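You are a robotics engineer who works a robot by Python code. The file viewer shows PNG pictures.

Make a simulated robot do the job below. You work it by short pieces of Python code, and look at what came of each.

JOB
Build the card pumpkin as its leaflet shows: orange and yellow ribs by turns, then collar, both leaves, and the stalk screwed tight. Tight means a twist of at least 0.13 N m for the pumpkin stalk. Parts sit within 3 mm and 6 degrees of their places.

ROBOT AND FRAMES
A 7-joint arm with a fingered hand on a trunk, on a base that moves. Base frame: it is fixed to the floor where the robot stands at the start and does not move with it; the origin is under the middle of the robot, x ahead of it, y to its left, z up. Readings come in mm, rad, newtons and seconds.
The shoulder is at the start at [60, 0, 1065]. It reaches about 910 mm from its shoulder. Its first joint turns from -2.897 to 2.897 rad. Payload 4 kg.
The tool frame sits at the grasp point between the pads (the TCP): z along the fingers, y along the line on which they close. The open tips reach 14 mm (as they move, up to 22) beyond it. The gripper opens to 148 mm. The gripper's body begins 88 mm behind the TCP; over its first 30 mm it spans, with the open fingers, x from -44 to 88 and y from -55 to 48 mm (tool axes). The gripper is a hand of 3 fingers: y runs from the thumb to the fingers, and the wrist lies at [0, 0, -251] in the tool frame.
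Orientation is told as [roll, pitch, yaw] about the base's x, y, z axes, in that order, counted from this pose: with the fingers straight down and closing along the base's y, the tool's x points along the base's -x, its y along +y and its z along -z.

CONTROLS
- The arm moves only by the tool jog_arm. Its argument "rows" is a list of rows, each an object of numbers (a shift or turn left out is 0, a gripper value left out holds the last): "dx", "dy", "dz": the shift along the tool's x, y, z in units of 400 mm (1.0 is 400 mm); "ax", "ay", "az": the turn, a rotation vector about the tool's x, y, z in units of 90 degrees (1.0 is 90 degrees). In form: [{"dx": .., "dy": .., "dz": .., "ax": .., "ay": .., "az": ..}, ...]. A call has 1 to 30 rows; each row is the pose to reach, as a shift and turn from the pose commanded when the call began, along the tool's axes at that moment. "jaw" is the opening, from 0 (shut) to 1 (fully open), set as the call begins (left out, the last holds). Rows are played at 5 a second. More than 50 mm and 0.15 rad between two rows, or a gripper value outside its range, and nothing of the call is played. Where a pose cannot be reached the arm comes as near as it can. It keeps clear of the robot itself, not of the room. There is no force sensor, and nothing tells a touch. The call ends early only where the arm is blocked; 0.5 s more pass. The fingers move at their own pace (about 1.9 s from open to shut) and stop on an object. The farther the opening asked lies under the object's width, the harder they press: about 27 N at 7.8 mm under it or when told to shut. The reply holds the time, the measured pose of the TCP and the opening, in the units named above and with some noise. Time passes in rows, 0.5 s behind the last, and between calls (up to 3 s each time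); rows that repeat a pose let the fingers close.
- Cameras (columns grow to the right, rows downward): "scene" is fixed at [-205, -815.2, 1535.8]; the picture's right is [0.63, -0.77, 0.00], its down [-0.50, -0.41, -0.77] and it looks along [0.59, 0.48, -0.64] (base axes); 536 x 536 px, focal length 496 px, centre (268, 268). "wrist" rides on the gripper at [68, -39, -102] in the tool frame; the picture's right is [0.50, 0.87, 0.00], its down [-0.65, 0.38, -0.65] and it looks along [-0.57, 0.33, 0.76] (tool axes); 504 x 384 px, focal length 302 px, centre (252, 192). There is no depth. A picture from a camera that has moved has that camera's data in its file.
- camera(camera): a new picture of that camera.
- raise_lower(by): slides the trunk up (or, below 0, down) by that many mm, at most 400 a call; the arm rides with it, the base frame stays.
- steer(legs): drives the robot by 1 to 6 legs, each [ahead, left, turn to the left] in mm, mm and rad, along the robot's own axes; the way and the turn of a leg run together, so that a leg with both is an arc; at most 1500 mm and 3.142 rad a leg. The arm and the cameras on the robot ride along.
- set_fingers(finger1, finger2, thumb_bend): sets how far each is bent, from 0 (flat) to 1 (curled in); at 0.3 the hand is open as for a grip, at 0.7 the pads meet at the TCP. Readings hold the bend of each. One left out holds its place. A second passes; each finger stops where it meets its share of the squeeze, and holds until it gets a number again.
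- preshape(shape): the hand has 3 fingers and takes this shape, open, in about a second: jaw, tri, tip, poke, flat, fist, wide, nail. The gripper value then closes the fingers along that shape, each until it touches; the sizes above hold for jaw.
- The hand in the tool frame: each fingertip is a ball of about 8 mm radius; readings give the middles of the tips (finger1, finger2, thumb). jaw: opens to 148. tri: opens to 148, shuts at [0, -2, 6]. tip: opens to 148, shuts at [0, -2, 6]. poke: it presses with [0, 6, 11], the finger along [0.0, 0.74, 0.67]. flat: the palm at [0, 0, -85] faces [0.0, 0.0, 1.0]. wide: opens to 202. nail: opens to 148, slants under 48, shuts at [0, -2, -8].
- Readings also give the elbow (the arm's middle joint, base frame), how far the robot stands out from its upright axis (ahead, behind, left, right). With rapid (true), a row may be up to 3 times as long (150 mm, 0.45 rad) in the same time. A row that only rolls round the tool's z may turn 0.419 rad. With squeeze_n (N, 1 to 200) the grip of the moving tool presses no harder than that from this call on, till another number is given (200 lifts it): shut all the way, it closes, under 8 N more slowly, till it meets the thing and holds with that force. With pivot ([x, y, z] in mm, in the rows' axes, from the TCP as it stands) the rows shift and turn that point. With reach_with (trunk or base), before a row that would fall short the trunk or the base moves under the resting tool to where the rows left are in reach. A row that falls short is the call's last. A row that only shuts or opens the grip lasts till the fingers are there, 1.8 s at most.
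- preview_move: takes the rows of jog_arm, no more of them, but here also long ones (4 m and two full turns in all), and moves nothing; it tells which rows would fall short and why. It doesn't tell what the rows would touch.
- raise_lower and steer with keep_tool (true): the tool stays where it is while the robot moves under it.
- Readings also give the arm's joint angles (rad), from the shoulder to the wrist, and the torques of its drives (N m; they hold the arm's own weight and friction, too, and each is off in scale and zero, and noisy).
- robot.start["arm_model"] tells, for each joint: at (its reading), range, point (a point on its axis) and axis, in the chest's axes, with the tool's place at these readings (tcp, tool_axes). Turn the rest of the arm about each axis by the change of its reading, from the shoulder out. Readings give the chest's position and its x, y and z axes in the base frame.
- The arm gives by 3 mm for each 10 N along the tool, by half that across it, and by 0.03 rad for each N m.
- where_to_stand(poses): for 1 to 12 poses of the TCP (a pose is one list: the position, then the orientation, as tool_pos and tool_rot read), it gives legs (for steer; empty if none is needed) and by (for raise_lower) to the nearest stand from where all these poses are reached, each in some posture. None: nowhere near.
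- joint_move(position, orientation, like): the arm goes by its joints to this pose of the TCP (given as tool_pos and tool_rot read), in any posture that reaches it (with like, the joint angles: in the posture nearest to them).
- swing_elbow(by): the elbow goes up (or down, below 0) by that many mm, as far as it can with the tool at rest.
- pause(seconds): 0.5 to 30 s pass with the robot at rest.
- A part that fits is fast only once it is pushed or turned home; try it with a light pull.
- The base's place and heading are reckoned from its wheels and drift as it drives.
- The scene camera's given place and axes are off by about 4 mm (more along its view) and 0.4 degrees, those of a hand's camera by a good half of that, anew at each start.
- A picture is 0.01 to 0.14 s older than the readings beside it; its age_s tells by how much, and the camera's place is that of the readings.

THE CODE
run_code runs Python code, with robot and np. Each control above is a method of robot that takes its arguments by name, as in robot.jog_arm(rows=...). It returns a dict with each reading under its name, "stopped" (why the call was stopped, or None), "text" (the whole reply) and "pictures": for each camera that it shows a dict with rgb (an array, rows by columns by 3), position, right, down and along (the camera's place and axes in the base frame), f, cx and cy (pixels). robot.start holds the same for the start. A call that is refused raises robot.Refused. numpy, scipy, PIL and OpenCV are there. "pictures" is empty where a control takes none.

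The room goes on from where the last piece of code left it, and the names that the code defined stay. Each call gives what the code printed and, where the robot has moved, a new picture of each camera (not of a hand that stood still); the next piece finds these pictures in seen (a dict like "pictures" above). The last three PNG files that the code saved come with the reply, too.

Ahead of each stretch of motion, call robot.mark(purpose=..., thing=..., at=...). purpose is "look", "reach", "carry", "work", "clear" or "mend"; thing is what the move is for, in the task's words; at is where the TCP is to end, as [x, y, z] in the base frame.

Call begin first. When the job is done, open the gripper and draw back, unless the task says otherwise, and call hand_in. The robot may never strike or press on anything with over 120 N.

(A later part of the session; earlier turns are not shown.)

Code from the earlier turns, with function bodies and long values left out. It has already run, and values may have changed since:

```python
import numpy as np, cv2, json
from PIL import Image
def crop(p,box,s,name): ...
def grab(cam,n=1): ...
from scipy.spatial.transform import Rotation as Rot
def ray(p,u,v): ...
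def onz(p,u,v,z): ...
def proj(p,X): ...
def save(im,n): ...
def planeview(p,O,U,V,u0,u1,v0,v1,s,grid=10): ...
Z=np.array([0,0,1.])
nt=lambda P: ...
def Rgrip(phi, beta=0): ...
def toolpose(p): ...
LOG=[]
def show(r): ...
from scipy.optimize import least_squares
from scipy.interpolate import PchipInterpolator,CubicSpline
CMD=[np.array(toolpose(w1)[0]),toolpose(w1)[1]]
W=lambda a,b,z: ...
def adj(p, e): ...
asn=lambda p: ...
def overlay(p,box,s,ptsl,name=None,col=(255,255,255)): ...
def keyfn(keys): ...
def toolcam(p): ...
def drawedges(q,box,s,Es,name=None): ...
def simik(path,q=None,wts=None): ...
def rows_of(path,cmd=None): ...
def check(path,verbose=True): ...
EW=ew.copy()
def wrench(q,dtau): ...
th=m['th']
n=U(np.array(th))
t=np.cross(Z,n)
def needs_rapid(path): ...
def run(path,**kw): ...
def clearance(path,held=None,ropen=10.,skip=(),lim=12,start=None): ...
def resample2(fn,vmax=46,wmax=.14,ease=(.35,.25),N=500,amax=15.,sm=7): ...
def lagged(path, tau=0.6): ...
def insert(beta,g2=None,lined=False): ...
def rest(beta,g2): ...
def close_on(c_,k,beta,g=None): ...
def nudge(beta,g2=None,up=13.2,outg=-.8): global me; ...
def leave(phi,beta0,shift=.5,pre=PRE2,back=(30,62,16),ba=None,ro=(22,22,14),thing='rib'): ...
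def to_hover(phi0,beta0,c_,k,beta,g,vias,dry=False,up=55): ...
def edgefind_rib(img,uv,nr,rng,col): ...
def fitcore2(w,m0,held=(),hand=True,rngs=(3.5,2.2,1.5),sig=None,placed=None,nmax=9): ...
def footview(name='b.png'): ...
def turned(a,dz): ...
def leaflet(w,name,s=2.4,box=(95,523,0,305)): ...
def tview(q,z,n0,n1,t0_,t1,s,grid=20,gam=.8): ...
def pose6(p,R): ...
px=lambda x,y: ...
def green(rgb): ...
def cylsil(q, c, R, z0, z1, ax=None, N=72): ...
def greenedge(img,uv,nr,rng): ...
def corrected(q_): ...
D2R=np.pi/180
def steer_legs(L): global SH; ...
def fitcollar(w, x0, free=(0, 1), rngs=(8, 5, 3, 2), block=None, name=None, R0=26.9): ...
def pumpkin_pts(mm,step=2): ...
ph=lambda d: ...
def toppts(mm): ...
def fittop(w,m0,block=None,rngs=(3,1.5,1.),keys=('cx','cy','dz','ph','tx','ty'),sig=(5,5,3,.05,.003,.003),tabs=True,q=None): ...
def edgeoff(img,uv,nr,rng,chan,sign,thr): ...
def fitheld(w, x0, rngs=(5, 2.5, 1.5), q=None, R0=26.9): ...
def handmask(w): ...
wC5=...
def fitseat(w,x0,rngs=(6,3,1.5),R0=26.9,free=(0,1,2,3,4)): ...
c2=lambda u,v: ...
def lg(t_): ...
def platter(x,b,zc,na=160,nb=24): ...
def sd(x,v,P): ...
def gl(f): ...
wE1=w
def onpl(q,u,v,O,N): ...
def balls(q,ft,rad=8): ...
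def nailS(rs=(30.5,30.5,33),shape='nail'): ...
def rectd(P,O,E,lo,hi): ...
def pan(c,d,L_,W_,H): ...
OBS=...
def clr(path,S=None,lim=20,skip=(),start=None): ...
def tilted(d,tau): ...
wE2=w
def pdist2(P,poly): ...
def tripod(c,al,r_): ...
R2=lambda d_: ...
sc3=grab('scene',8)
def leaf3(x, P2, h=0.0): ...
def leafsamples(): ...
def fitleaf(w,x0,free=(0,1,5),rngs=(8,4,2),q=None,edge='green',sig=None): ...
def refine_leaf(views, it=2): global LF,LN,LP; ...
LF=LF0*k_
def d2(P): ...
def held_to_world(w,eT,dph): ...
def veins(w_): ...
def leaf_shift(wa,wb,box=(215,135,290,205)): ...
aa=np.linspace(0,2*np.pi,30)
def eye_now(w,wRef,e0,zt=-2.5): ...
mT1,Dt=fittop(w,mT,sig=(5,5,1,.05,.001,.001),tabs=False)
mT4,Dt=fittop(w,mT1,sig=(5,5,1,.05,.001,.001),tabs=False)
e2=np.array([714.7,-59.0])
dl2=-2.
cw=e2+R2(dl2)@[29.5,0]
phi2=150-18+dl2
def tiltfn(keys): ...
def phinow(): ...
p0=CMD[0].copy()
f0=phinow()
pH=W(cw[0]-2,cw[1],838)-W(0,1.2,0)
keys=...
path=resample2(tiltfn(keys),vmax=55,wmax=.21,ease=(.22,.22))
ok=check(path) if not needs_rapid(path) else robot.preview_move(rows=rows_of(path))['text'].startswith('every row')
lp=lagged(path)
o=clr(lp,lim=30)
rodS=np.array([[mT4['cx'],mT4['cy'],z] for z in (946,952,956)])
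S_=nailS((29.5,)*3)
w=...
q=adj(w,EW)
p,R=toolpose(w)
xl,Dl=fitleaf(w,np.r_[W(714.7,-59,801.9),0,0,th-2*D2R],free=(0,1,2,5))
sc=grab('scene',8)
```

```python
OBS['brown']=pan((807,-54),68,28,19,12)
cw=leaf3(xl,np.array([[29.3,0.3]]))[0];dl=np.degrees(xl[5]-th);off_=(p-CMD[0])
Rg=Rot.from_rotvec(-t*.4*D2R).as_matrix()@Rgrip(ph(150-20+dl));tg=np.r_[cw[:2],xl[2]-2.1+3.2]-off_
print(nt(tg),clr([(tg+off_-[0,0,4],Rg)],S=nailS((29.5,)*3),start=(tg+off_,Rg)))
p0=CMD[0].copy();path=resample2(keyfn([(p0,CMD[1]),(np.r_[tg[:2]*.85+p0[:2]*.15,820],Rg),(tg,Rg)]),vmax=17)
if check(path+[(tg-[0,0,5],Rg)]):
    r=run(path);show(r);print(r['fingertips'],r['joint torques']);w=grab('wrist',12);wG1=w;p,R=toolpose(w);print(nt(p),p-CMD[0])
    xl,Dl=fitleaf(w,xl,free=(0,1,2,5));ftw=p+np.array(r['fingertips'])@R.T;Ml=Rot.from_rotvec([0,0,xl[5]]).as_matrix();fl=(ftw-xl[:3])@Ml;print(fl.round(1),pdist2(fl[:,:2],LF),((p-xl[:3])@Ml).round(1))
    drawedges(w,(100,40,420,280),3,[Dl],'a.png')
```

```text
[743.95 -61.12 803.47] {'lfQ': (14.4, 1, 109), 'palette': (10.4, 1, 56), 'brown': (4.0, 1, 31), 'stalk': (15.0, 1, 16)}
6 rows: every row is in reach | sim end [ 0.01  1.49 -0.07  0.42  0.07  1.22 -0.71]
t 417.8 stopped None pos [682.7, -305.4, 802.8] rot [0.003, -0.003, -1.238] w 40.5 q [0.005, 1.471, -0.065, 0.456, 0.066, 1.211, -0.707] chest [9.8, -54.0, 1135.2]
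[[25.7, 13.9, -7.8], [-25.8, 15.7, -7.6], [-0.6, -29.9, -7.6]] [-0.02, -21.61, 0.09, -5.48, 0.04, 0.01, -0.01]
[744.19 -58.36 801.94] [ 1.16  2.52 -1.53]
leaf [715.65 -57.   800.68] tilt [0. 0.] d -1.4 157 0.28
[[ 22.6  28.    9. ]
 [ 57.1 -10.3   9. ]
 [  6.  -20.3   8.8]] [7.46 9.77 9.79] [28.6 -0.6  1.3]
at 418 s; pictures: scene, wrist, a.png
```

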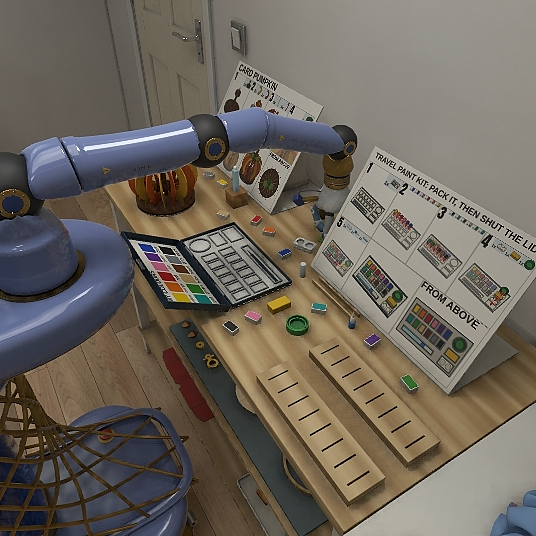

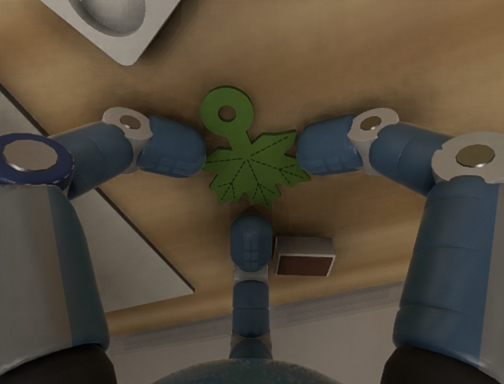

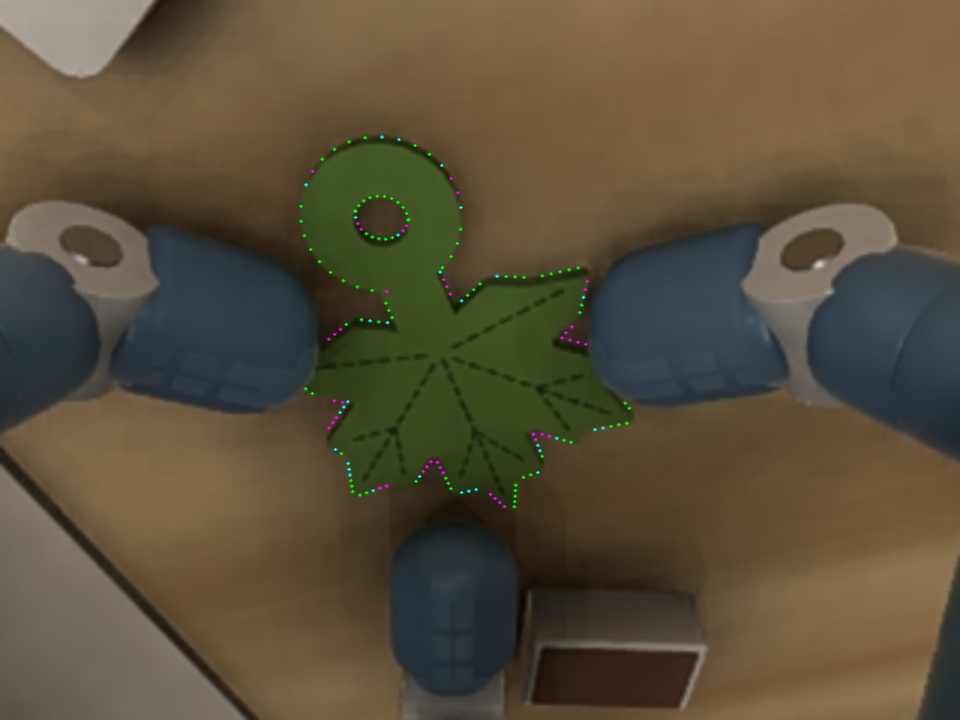

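```python
tq0=np.array(LOG[-1]['joint torques']);p0=CMD[0].copy();dxy=Ml@np.array([.3,.6,0])
r=run([(p0+dxy+[0,0,-2.6],CMD[1]),(p0+dxy+[0,0,-4.7],CMD[1])]);Fz=wrench(r['joint angles'],np.array(r['joint torques'])-tq0);print(r['tool_pos'],r['fingertips'],r['joint torques'],r['stopped'],Fz)
w=grab('wrist',6);p,R=toolpose(w);xl,Dl=fitleaf(w,xl,free=(0,1,2,5));rel=(p-xl[:3])@Ml;print(rel.round(2))
if rel[2]<-1.7 and not r['stopped']:
    r=robot.jog_arm(rows=[{}],jaw=0,squeeze_n=5);show(r);print(r['fingertips'],wrench(r['joint angles'],np.array(r['joint torques'])-tq0))
    w=grab('wrist',12);wG2=w;p,R=toolpose(w);xl,Dl=fitleaf(w,xl,free=(0,1,2,3,4,5));print(((p-xl[:3])@Ml).round(2))
    if r['width']>28:
        robot.mark(purpose='carry',thing='second leaf',at=[float(x) for x in W(449,288,946)])
        p0=CMD[0].copy();r=run([(p0+W(-z*.08,z*.08,z),CMD[1]) for z in (5,13,21,29)]);show(r);w=grab('wrist',12);wG3=w;p1,R1=toolpose(w)
        x0=xl.copy();x0[:3]+=p1-p;xl7,Dl=fitleaf(w,x0,free=(0,1,2,3,4,5));print(((p1-xl7[:3])@Ml).round(2))
crop(w,(150,70,350,250),5,'a.png')
```

```text
[682.3, -304.9, 799.5] [[25.7, 13.9, -7.8], [-25.3, 14.8, -7.8], [-0.6, -29.9, -7.6]] [0.9, -20.06, -0.07, -4.76, -0.11, -0.05, 0.01] None [0.09 0.95 2.48]
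leaf [714.96 -57.96 801.86] tilt [0. 0.] d -1.4 155 0.32
[29.2   0.75 -2.18]
t 419.6 stopped None pos [682.3, -305.0, 799.1] rot [0.005, -0.005, -1.238] w 35.6 q [0.005, 1.489, -0.063, 0.429, 0.066, 1.218, -0.705] chest [9.8, -54.0, 1135.2]
[[22.1, 12.4, -9.3], [-21.8, 11.2, -7.8], [-0.6, -24.7, -9.5]] [0.49 0.64 2.65]
leaf [716.27 -59.6  801.28] tilt [ 0.5 -0.2] d 3.2 121 0.29
[27.89  2.3  -2.01]
t 420.9 stopped None pos [681.2, -302.5, 826.4] rot [0.003, -0.005, -1.238] w 35.2 q [-0.002, 1.388, -0.063, 0.552, 0.065, 1.197, -0.705] chest [9.9, -54.0, 1135.2]
leaf [714.17 -60.02 829.46] tilt [0.7 0.6] d 3.9 121 0.27
[28.2   3.28 -2.7 ]
at 421 s; pictures: scene, wrist, a.png
```

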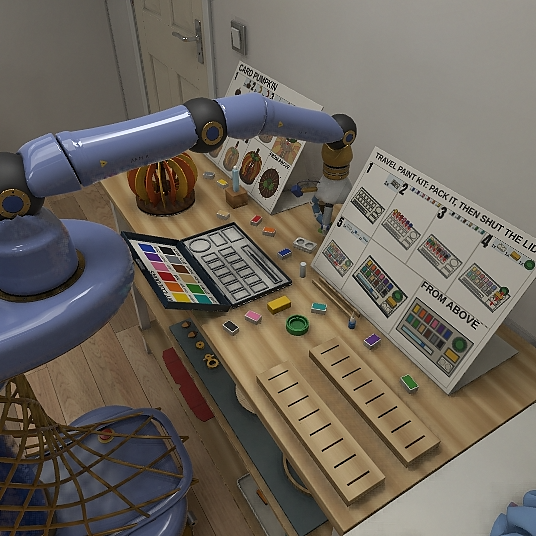

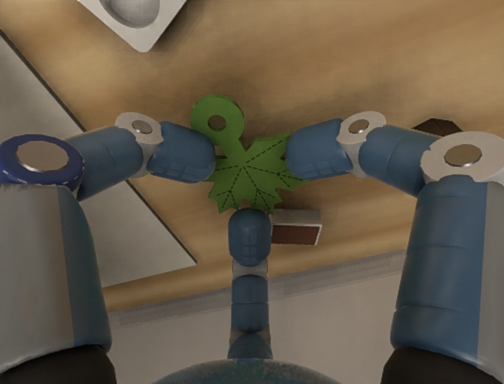

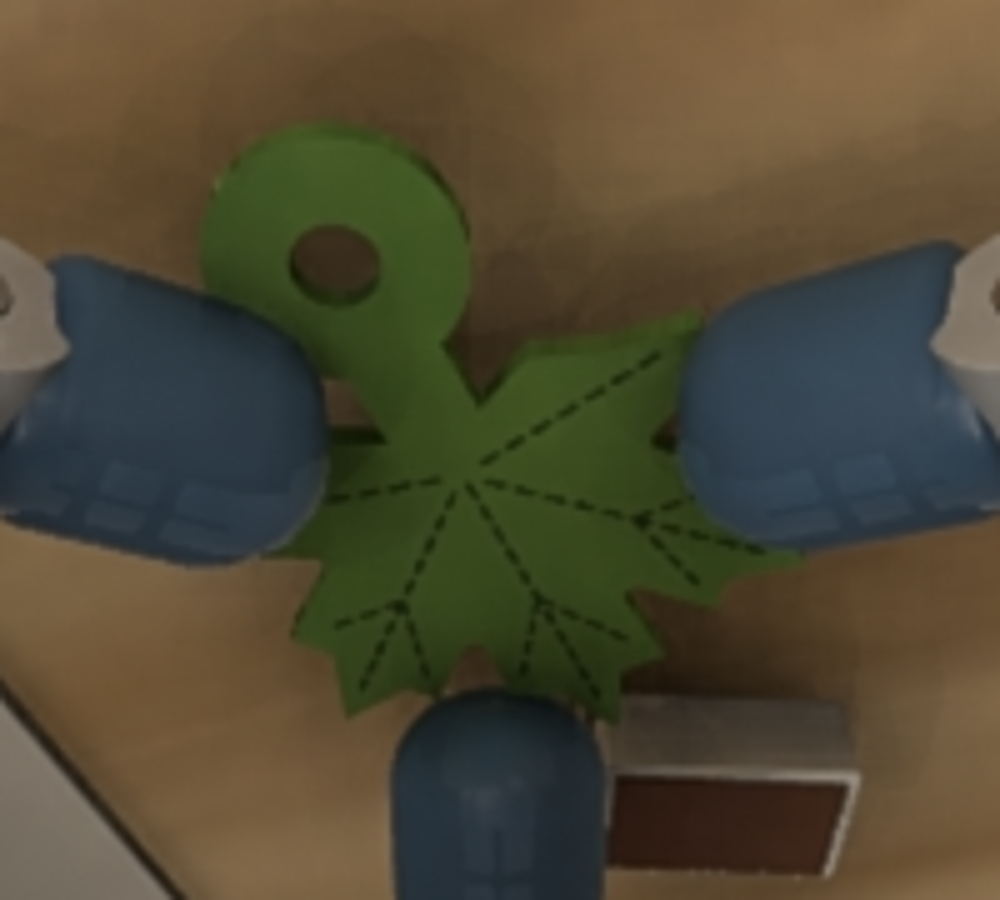

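```python
eyeT=R1.T@(xl7[:3]-p1);dphi=np.degrees(np.arctan2(R1[1,0],R1[0,0])-xl7[5])%360;print(eyeT,dphi)
phiT=253.4+1.5+dphi-360;RT=Rgrip(ph(phiT));RODn=np.array([535.6,142.3,958.5]);top=RODn+[0,0,36]-RT@eyeT
p0=CMD[0].copy();f0=phinow()
keys=[(p0,f0,.4),(p0+W(-25,12,35),f0-3,.3),(W(625,30,940),f0-30,0),(W(520,175,1000),f0-75,0),(top+W(12,-28,6),phiT+8,0),(top,phiT,0)]
path=resample2(tiltfn(keys),vmax=44,wmax=.146);ok=check(path);o=clr(lagged(path));print(o);clearance(lagged(path),ropen=25)
if ok and min([v[0] for v in o.values()]+[9])>6:
    r=run(path);show(r);w=grab('wrist',12);wH0=w;q=adj(w,EW);p,R=toolpose(w)
    mT,Dt=fittop(w,{**mT1,'cx':535.6,'cy':143,'tx':0,'ty':0,'dz':0},rngs=(5,3,1.5,1),sig=(5,5,1,.05,.001,.001),tabs=False)
    drawedges(w,(120,0,320,220),4,[Dt],'a.png')
    c=np.array([mT['cx'],mT['cy'],mT['dz']]);u0,v0=proj(q,c+[0,0,952]).round().astype(int);print(u0-20,v0-20)
    overlay(q,(u0-20,v0-20,u0+20,v0+20),20,[c+np.c_[r_*np.cos(aa),r_*np.sin(aa),0*aa+z] for r_,z in ((3,944.1),(1.9,958.5))],'b.png')
    Ms=leaf_shift(wG3,w,box=(210,135,290,205));e1=Ms(proj(toolcam(w),eyeT));print(e1);u1,v1=e1.round().astype(int);print(u1-20,v1-20)
    o_,d_=ray(toolcam(w),*e1);eT=o_+d_*(-2.5-o_[2])/d_[2];overlay(toolcam(w),(u1-20,v1-20,u1+20,v1+20),20,[eT+np.c_[3.44*np.cos(aa),3.44*np.sin(aa),0*aa]],'c.png')
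```

```text
[ 15.66 -23.66  -2.89] 124.77160564002067
17 rows: every row is in reach | sim end [-1.08  0.6  -0.47  1.64  0.31  0.98  1.73]
{'lfQ': (17.2, 1, 64)}
clearances {'hand-table': (-35.2, 1)}
t 424.7 stopped None pos [520.1, 121.2, 992.3] rot [0.005, -0.002, -3.135] w 35.0 q [-1.087, 0.607, -0.475, 1.628, 0.314, 0.984, 1.738] chest [11.0, -54.4, 1135.4]
top {'cx': np.float64(536.1646), 'cy': np.float64(142.8702), 'dz': np.float64(-1.2915), 'ph': np.float64(3.5594), 'tx': np.float64(0.0001), 'ty': np.float64(-0.0)} n 88 med 0.23 sd [0.26 0.16 0.6  0.   0.   0.  ]
207 61
shift [0.52 0.04 0.01 0.   0.97] 3115 0.96
[218.31 122.55]
198 103
at 425 s; pictures: scene, wrist, a.png, b.png, c.png
```

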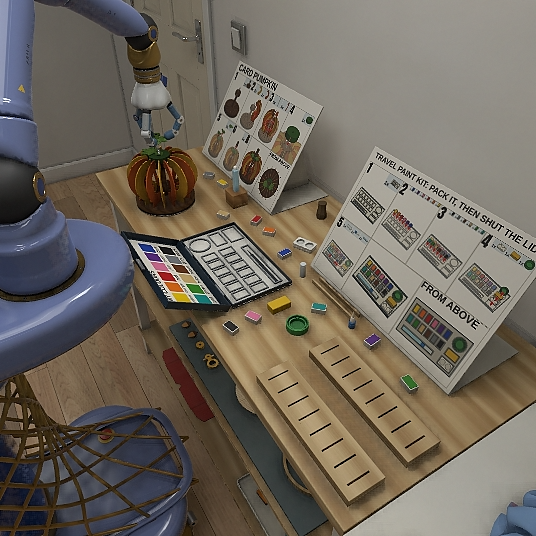

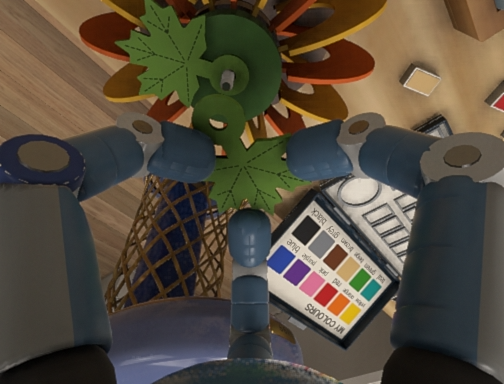

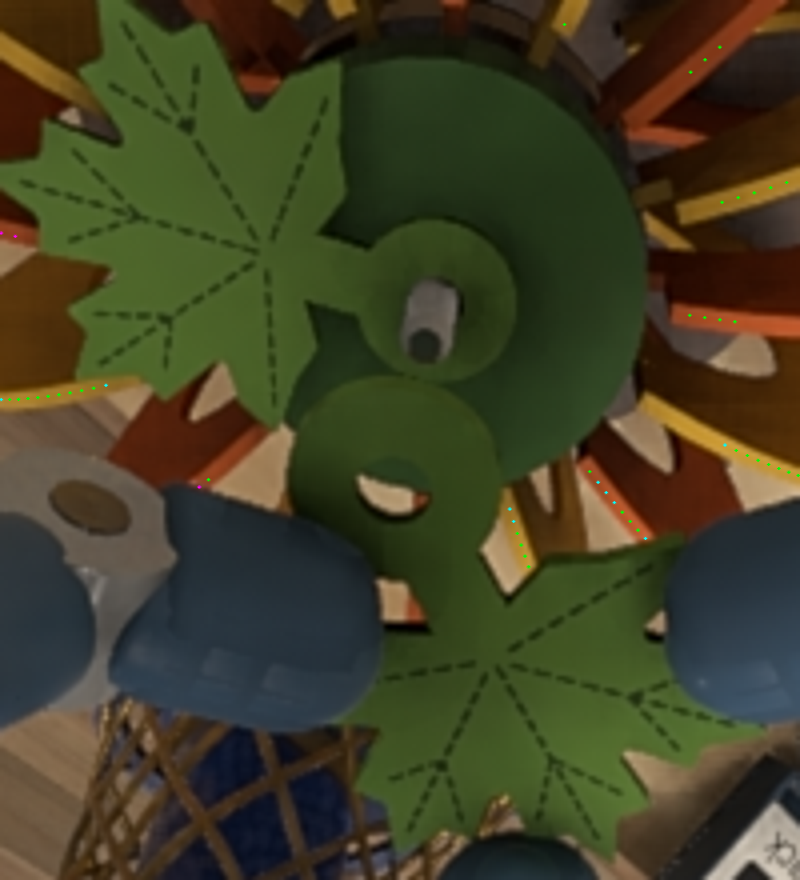

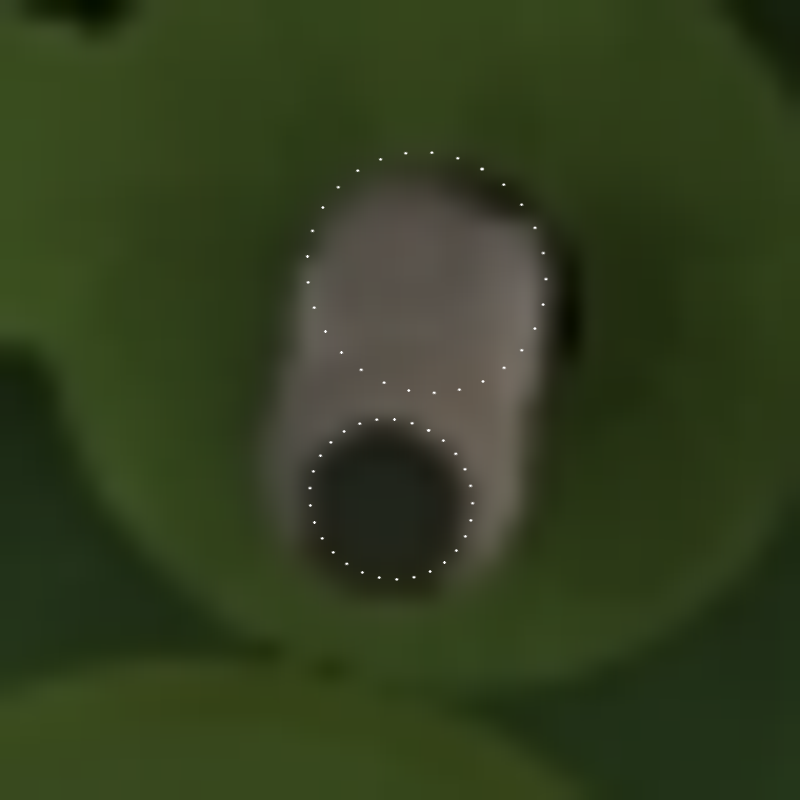

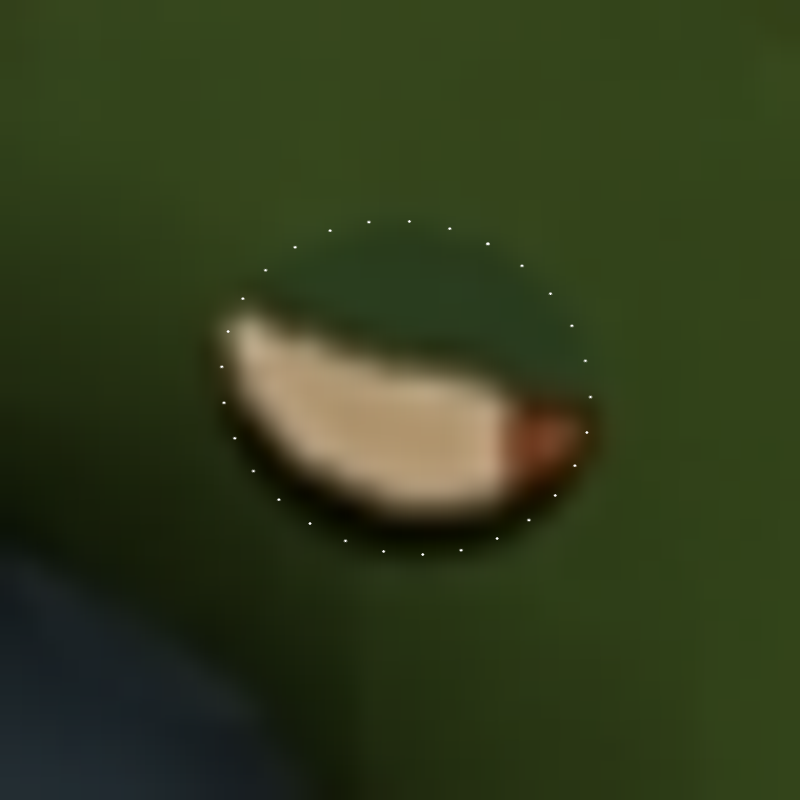

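```python
e0=np.array([218.3,122.6]);wRef=w;eyeT1,eyeW=eye_now(w,wRef,e0);print(p-CMD[0])
xa,_=fitleaf(w,np.r_[mT['cx'],mT['cy'],944.1,0,0,th+123.3*D2R],free=(0,1,2,5),rngs=(5,3,2))
dz=((p-CMD[0])[2]+.2+mT['dz'])/2;rt=onz(q,226.15,86.5,958.5+dz);print(eyeT1,eyeW,rt)
d=rt+[0,0,1.9+1.5]-eyeW;print(d)
path=resample2(keyfn([(CMD[0],CMD[1]),(CMD[0]+d*[.8,.8,.5],CMD[1]),(CMD[0]+d,CMD[1])]),vmax=20,ease=(.35,.2))
r=run(path);show(r);w=grab('wrist',12);wH1=w;q=adj(w,EW);p,R=toolpose(w)
mT1,Dt=fittop(w,mT,sig=(5,5,1,.05,.001,.001),tabs=False)
eyeT1,eyeW=eye_now(w,wRef,e0);print(eyeT1,eyeW,p-CMD[0])
drawedges(w,(120,20,320,220),4,[Dt],'a.png')
overlay(q,(193,92,243,142),18,[eyeW+np.c_[3.44*np.cos(aa),3.44*np.sin(aa),0*aa],np.r_[mT1['cx'],mT1['cy'],958.5+mT1['dz']]+np.c_[1.9*np.cos(aa),1.9*np.sin(aa),0*aa],eyeW-[0,0,3.4]+np.c_[1.9*np.cos(aa),1.9*np.sin(aa),0*aa]],'b.png',col=[(255,255,255),(255,0,0),(0,255,255)])
```

```text
[ 0.8   1.93 -0.04]
leaf [455.71 313.83 941.35] tilt [0. 0.] d 122.9 89 0.55
[ 15.81 -23.28  -2.5 ] [536.45 143.94 993.88] [536.14 143.02 957.93]
[ -0.31  -0.92 -32.55]
t 426.0 stopped None pos [520.2, 119.2, 958.7] rot [0.004, -0.002, -3.134] w 35.0 q [-1.07, 0.656, -0.45, 1.658, 0.34, 0.908, 1.714] chest [11.1, -54.4, 1135.4]
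top {'cx': np.float64(537.1476), 'cy': np.float64(143.1227), 'dz': np.float64(-1.6013), 'ph': np.float64(3.5585), 'tx': np.float64(-0.0003), 'ty': np.float64(0.0003)} n 65 med 0.21 sd [0.27 0.14 0.43 0.   0.   0.  ]
shift [ 0.02 -0.16  0.    0.    1.  ] 3118 0.98
[ 15.9  -23.33  -2.5 ] [536.83 143.38 960.29] [ 1.45  2.21 -1.13]
at 426 s; pictures: scene, wrist, a.png, b.png
```

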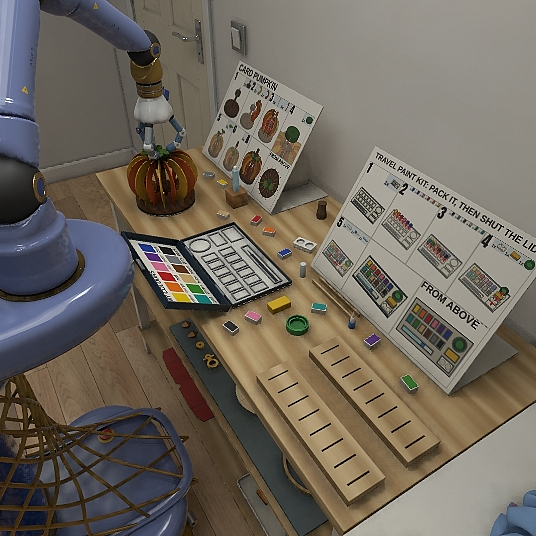

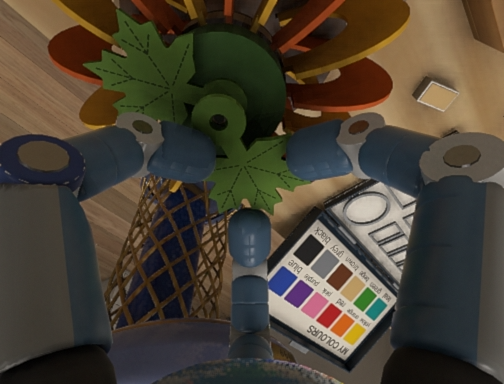

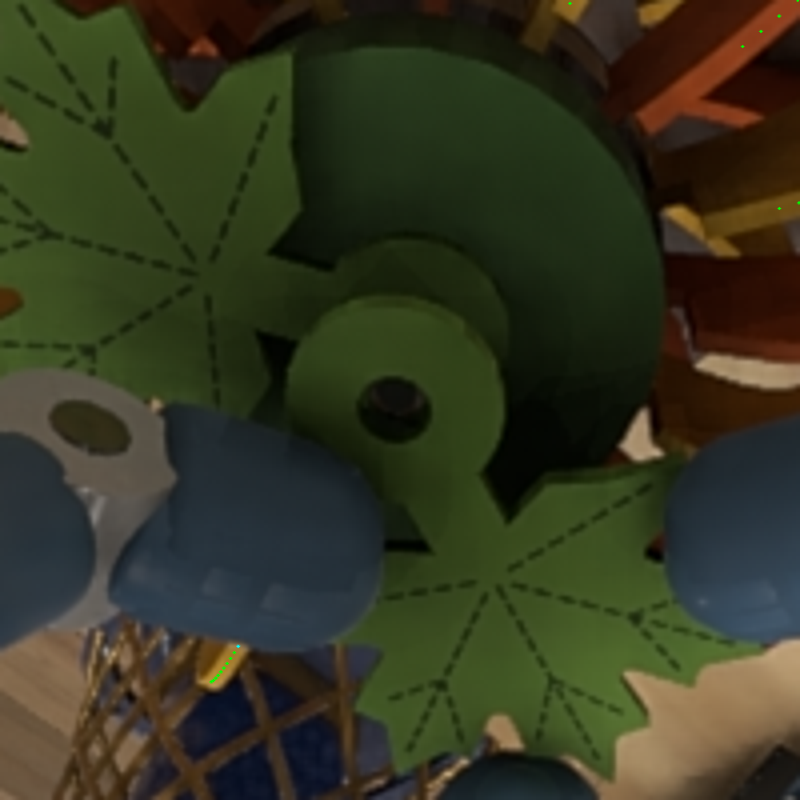

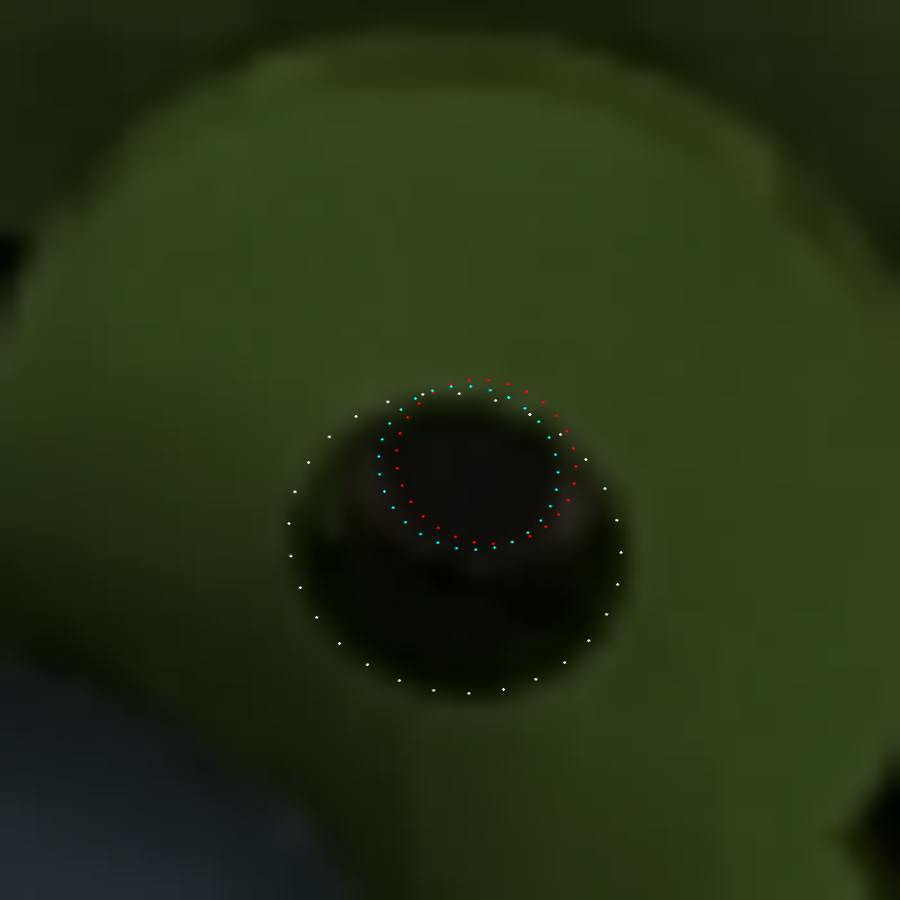

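```python
tq0=np.array(LOG[-1]['joint torques']);p0=CMD[0].copy()
r=run([(p0+[0,0,z],CMD[1]) for z in (-2,-4.5,-7.5)]);show(r);w=grab('wrist',12);wH2=w;q=adj(w,EW);p,R=toolpose(w)
eyeT2,eyeW=eye_now(w,wRef,e0);print(eyeT2,eyeW,p-CMD[0],wrench(r['joint angles'],np.array(r['joint torques'])-tq0))
mT2,Dt=fittop(w,mT1,sig=(5,5,1,.05,.001,.001),tabs=False)
im=(255*(w['rgb']/255.)**.7).astype(np.uint8);crop(im,(120,20,320,220),5,'a.png')
```

```text
t 426.9 stopped None pos [520.2, 119.6, 952.1] rot [0.004, -0.002, -3.134] w 35.0 q [-1.066, 0.667, -0.445, 1.665, 0.346, 0.892, 1.71] chest [11.1, -54.4, 1135.4]
shift [ 0.02 -0.18  0.    0.    1.  ] 3077 0.98
[ 15.9  -23.34  -2.5 ] [535.68 143.37 953.51] [ 0.3   2.2  -0.48] [-0.1  -0.18  0.2 ]
top {'cx': np.float64(536.4745), 'cy': np.float64(143.3558), 'dz': np.float64(-1.4171), 'ph': np.float64(3.557), 'tx': np.float64(0.0001), 'ty': np.float64(0.0008)} n 67 med 0.28 sd [0.26 0.13 0.37 0.   0.   0.  ]
at 427 s; pictures: scene, wrist, a.png
```

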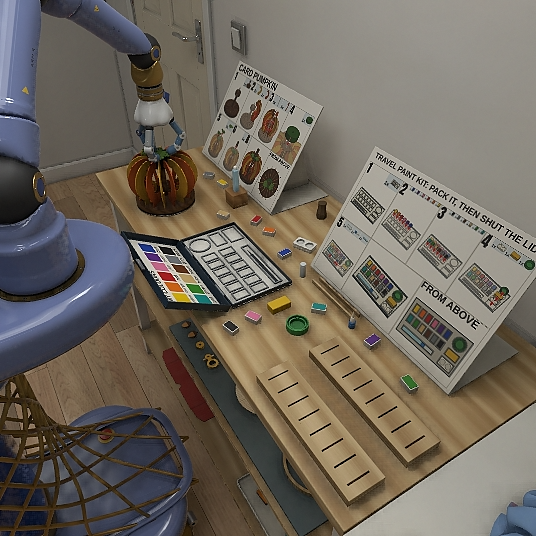

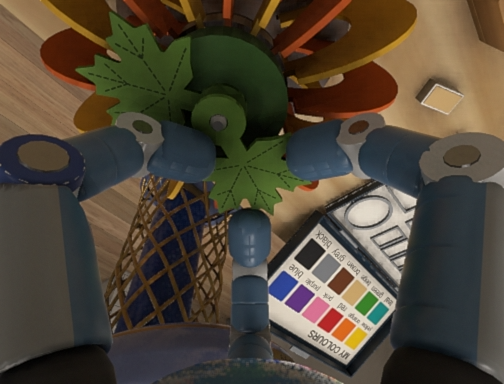

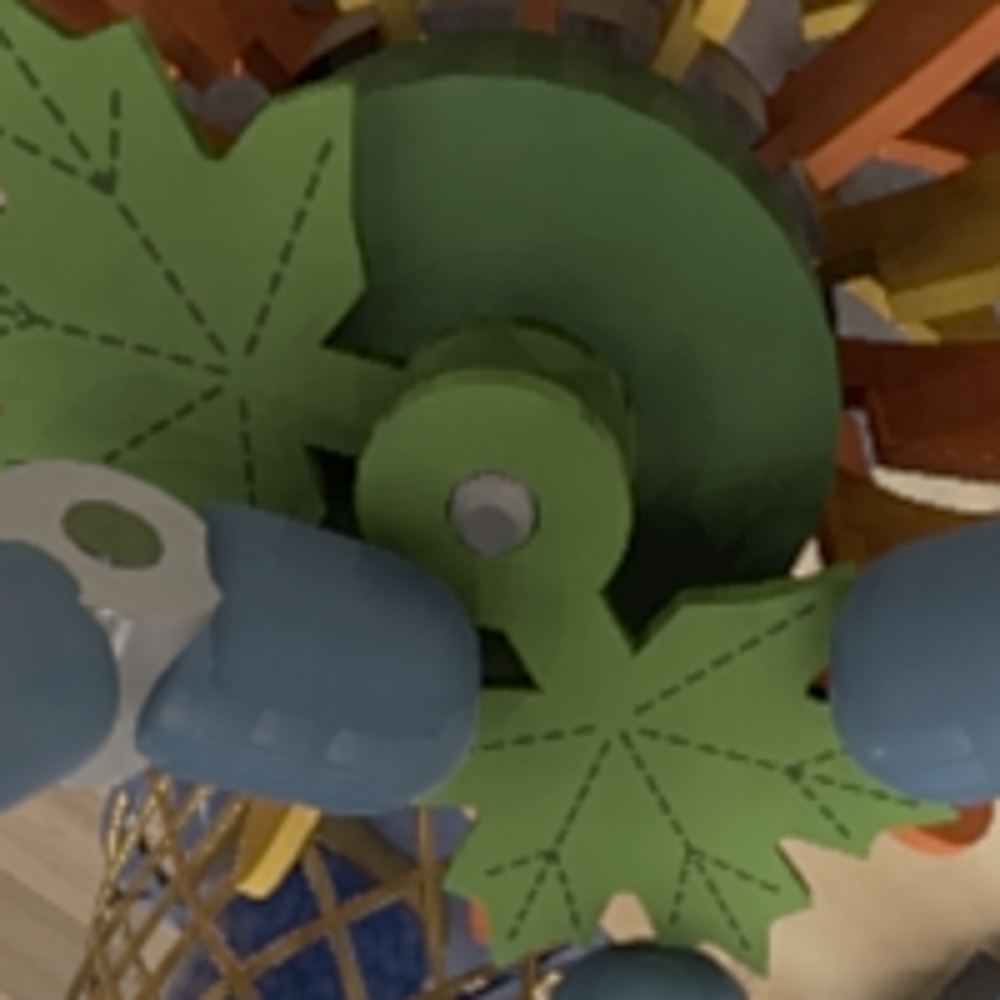

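```python
p0=CMD[0].copy()
r=run([(p0+[0,0,z],CMD[1]) for z in (-3,-5.6,-7.2)]);print(wrench(r['joint angles'],np.array(r['joint torques'])-tq0))
robot.mark(purpose='clear',thing='second leaf',at=[float(x) for x in CMD[0]+[0,0,40]])
r=robot.jog_arm(rows=[{}],jaw=43/148,squeeze_n=8);show(r);print(r['fingertips'],wrench(r['joint angles'],np.array(r['joint torques'])-tq0))
w=grab('wrist',12);wH3=w;p,R=toolpose(w)
mT3,Dt=fittop(w,mT2,sig=(5,5,1,.05,.001,.001),tabs=False)
xb,Db=fitleaf(w,np.r_[mT3['cx'],mT3['cy'],946+mT3['dz'],0,0,th+255*D2R],free=(0,1,2,3,4,5),rngs=(5,3,2))
xa,Da=fitleaf(w,np.r_[mT3['cx'],mT3['cy'],944+mT3['dz'],0,0,th+123*D2R],free=(0,1,5),rngs=(5,3,2))
ww=dict(w);ww['rgb']=(255*(w['rgb']/255.)**.7).astype(np.uint8);drawedges(ww,(60,10,330,220),4,[Da,Db],'a.png')
```

```text
[ 0.07 -0.32  0.88]
t 429.1 stopped None pos [519.9, 120.1, 944.2] rot [0.004, 0.0, -3.134] w 41.7 q [-1.063, 0.679, -0.44, 1.67, 0.353, 0.874, 1.705] chest [11.0, -54.4, 1135.4]
[[26.2, 13.9, -8.3], [-25.9, 13.7, -7.6], [-0.3, -30.6, -7.5]] [ 0.09 -0.19  0.86]
top {'cx': np.float64(536.1776), 'cy': np.float64(142.9271), 'dz': np.float64(-0.3547), 'ph': np.float64(3.5568), 'tx': np.float64(0.0007), 'ty': np.float64(0.0018)} n 105 med 0.24 sd [0.23 0.12 0.32 0.   0.   0.  ]
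leaf [455.83 313.66 947.15] tilt [ 7.  -4.5] d 254.9 82 0.56
leaf [456.32 314.1  943.65] tilt [0. 0.] d 123.2 45 0.62
at 429 s; pictures: scene, wrist, a.png
```

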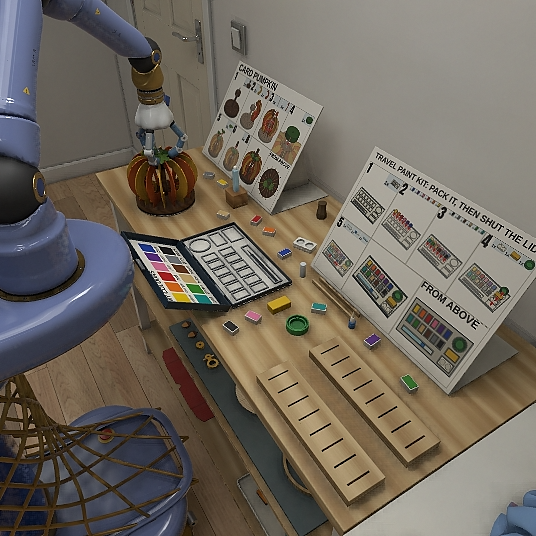

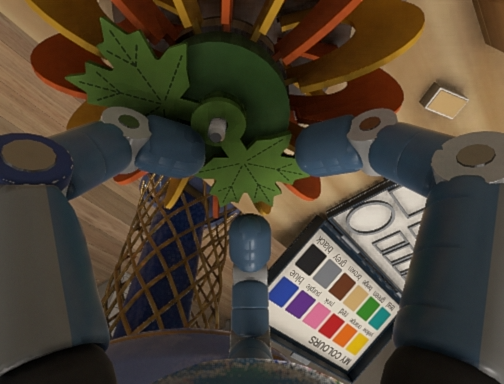

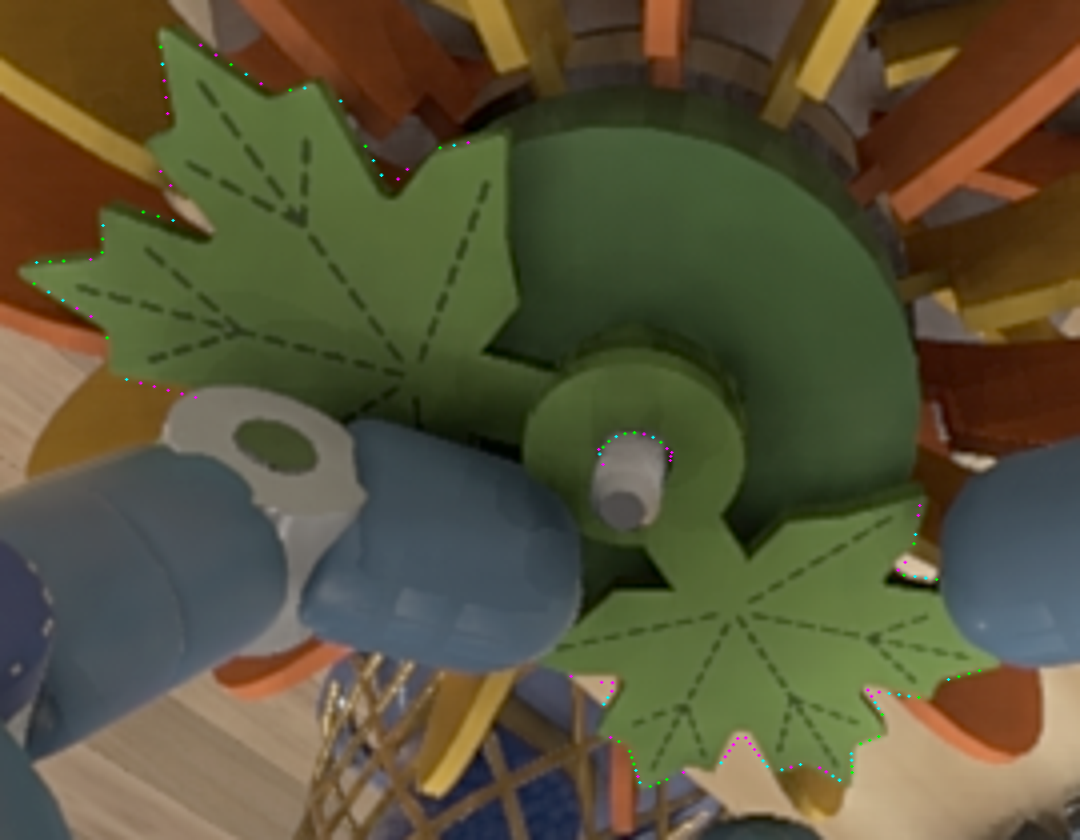

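```python
gm=lambda w_,g=.55:(255*(w_['rgb']/255.)**g).astype(np.uint8)
ims=[np.array(Image.fromarray(gm(w_)).crop(b).resize((700,1000),Image.BICUBIC)) for w_,b in ((wE1,(170,190,240,290)),(wE2,(120,215,190,315)))]
save(np.hstack(ims),'a.png')
q=adj(wE1,EW);q['rgb']=gm(wE1);cam=nt(q['position']);print(cam)
e=W(773,25,0)-q['position'];e[2]=0;e/=np.linalg.norm(e);s_=np.cross(e,Z)
A=planeview(q,W(773,25,800),s_,Z,-20,20,-15,65,12,grid=10)
qs=asn(sc3);qs['rgb']=gm(sc3);c_s=W(774.5,18.5,800);e=c_s-qs['position'];e[2]=0;e/=np.linalg.norm(e)
B=planeview(qs,c_s,np.cross(e,Z),Z,-20,20,-15,65,12,grid=10)
q2=adj(wC5,EW);q2['rgb']=gm(wC5);c_s=W(773,28,800);e=c_s-q2['position'];e[2]=0;e/=np.linalg.norm(e)
C=planeview(q2,c_s,np.cross(e,Z),Z,-20,20,-15,65,12,grid=10)
save(np.hstack([A,B,C]),'b.png')
```

```text
[620.5    1.85 954.28]
at 429 s; pictures: a.png, b.png
```

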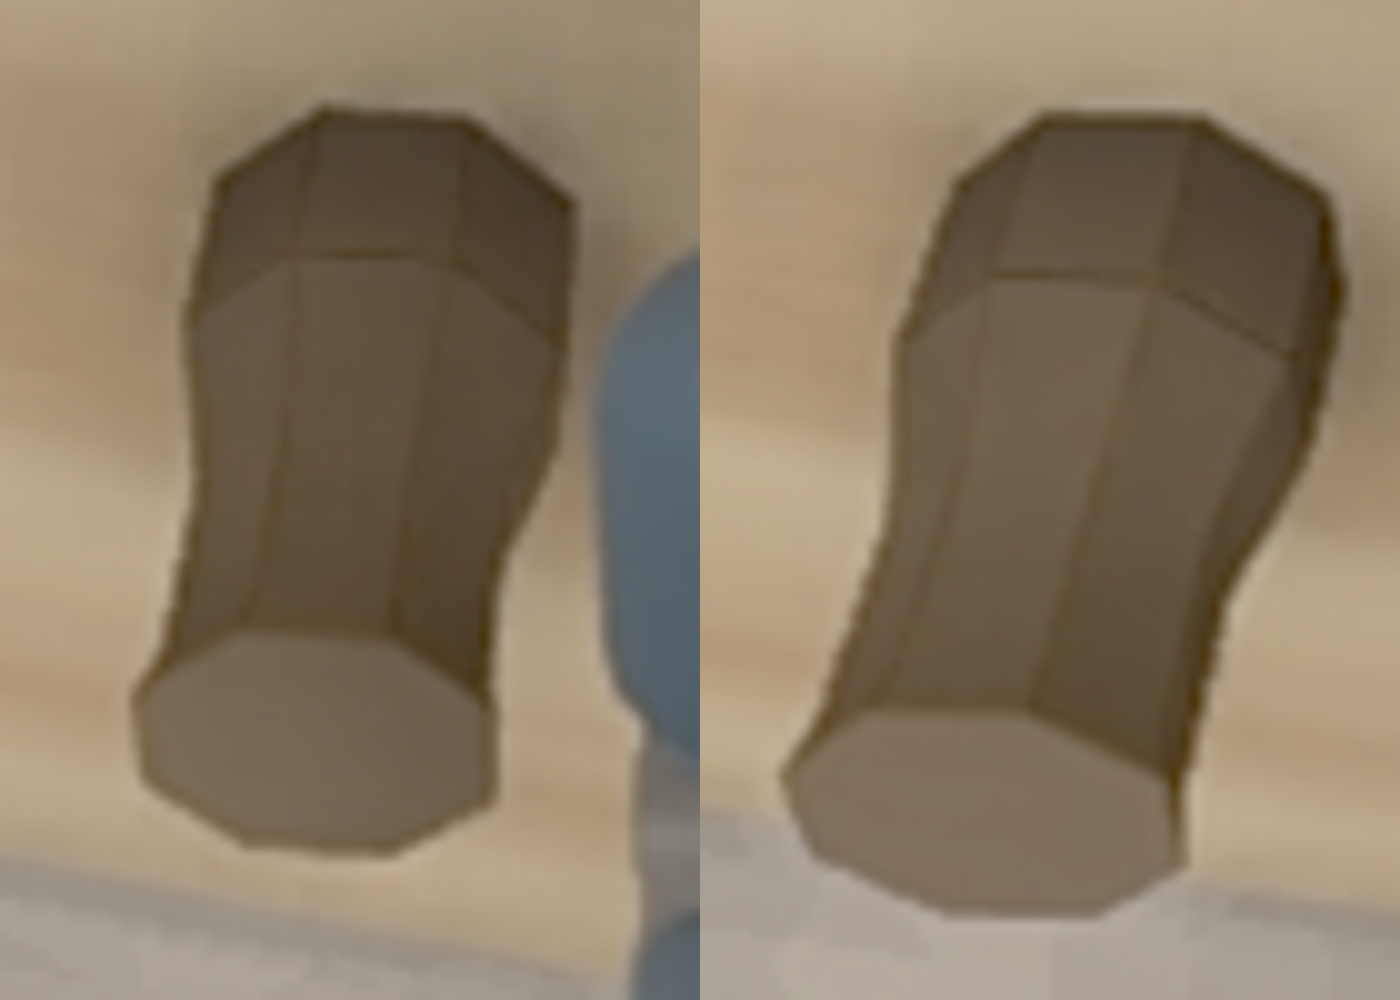

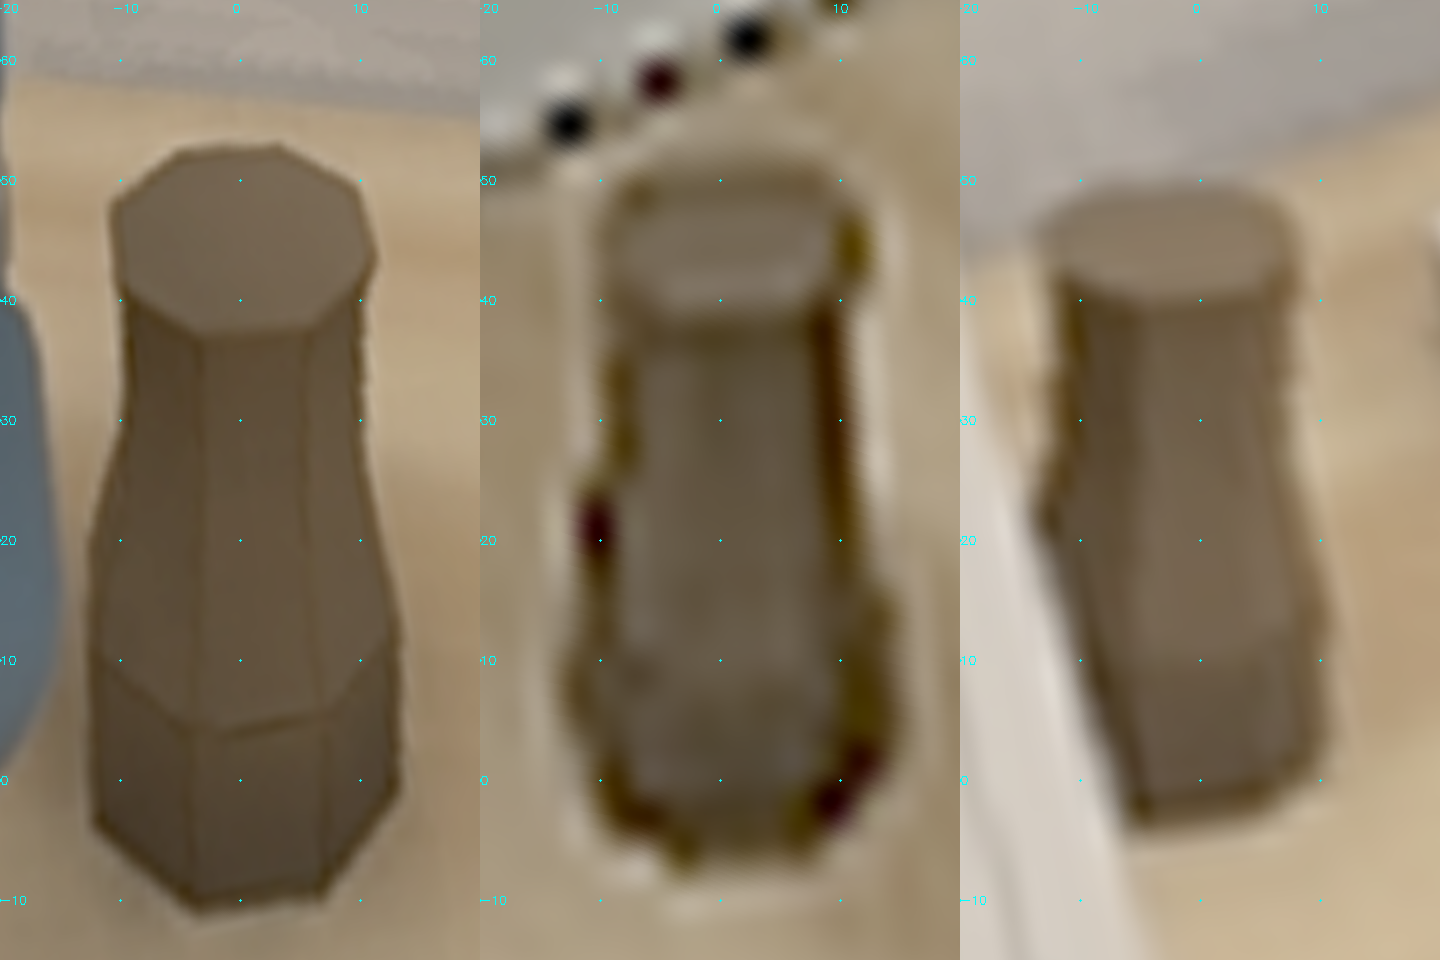

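```python
O1=[(0,[(215,183),(326,106),(466,118),(577,203)],0),(1,[(190,330),(296,256),(450,264),(553,347)],0),(2,[(132,705),(240,635),(395,638),(493,708),(497,798),(395,857),(245,849),(143,785)],0)]
O2=[(0,[(958,183),(1044,113),(1202,113),(1330,193),(1348,290)],0),(1,[(897,348),(993,274),(1158,279),(1297,357)],0),(2,[(780,775),(865,708),(1030,712),(1172,783),(1187,863),(1100,917),(945,913),(812,853)],0)]
obs=[]
for i,(w_,O_,o) in enumerate(((wE1,O1,(170,190)),(wE2,O2,(50,215)))):
    for ring,P_,_ in O_:
        for k,uv in enumerate(P_): obs.append((i,ring,k,np.array(uv)/10+o))
Q_=[adj(wE1,EW),adj(wE2,EW)]
def fs(v):
    out=[]
    for i,ring,k,uv in obs:
        a=th+(v[2]-45*k)*D2R;r_=v[3] if ring<2 else v[5];z=(0,v[4],v[6])[ring];X=W(v[0],v[1],800+z)+r_*np.array([np.cos(a),np.sin(a),0])+(v[7:10] if i else -v[7:10])
        out.append(proj(Q_[i],X)-uv)
    return np.r_[np.concatenate(out),v[7:10]*.3]
s=least_squares(fs,[773,25,260,12.5,15,11,45,0,0,0]);print(s.x.round(2),np.abs(s.fun).mean())
STK=s.x.copy()
```

```text
[774.94  25.45 262.48  13.57  13.98  11.88  43.6   -1.06   0.36   0.1 ] 0.2560117572704473
at 429 s; pictures: none, as the robot has not moved
```

```python
p0=CMD[0].copy();f0=phinow();pM=p0+W(25,-35,55)
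keys=[(p0,f0,0),(p0+[0,0,24],f0,0),(p0+W(6,-9,44),f0+8,0),(pM,f0+30,0)]
path=resample2(tiltfn(keys),vmax=36,wmax=.14,ease=(.3,.3));lp=lagged(path);S_=nailS((29.5,)*3)
print(len(path),'rod',min((np.linalg.norm((p_+S_[:,:3]@R_.T)[:,None]-rodS+[.8,0,0],axis=2)-S_[:,3:]-3).min() for p_,R_ in lp))
r=run(path);show(r)
robot.mark(purpose='reach',thing='stalk',at=[float(x) for x in W(775,25.5,835)])
r=robot.preshape(shape='tri');show(r);w=grab('wrist',12);wI0=w;crop(gm(w,.8),(0,0,504,384),2,'a.png')
SJ=nailS((33,)*3,'jaw')
def lean(phi,b,dd=6.): return Rot.from_rotvec(-np.cross(Z,W(np.cos(dd*D2R),np.sin(dd*D2R),0))*b*D2R).as_matrix()@Rgrip(ph(phi))
for b in (7,8,9):
    R_=lean(210,b);pg=W(775,25.5,829)-6*R_[:,2];pu=pg-55*R_[:,2]
    print(b,nt(pg-251*R_[:,2]).round(),np.linalg.norm(pg-251*R_[:,2]-(np.array(r['chest position'])+60*n)).round(1),clr([(pg,R_)],S=SJ,start=(pu,R_),skip=('stalk',)))
    pth=[(W(600,100,1000),Rgrip(ph(130))),(pu,R_),(pg,R_)];print(robot.preview_move(rows=rows_of(pth))['text'].split('\n')[0][:200])
```

```text
8 rod 4.261570432904442
t 430.9 stopped None pos [532.7, 77.3, 998.4] rot [0.003, -0.002, -2.612] w 42.1 q [-0.92, 0.564, -0.356, 1.641, 0.222, 0.979, 1.194] chest [11.0, -54.5, 1135.4]
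t 431.8 stopped None pos [532.8, 77.4, 998.4] rot [0.004, -0.002, -2.616] w 138.0 q [-0.92, 0.564, -0.358, 1.639, 0.222, 0.979, 1.196] chest [11.0, -54.5, 1135.4]
7 [ 744.   22. 1084.] 660.9 {}
every row is in reach
8 [ 739.   22. 1083.] 656.5 {}
every row is in reach
9 [ 735.   21. 1083.] 652.1 {}
every row is in reach
at 432 s; pictures: scene, wrist, a.png
```

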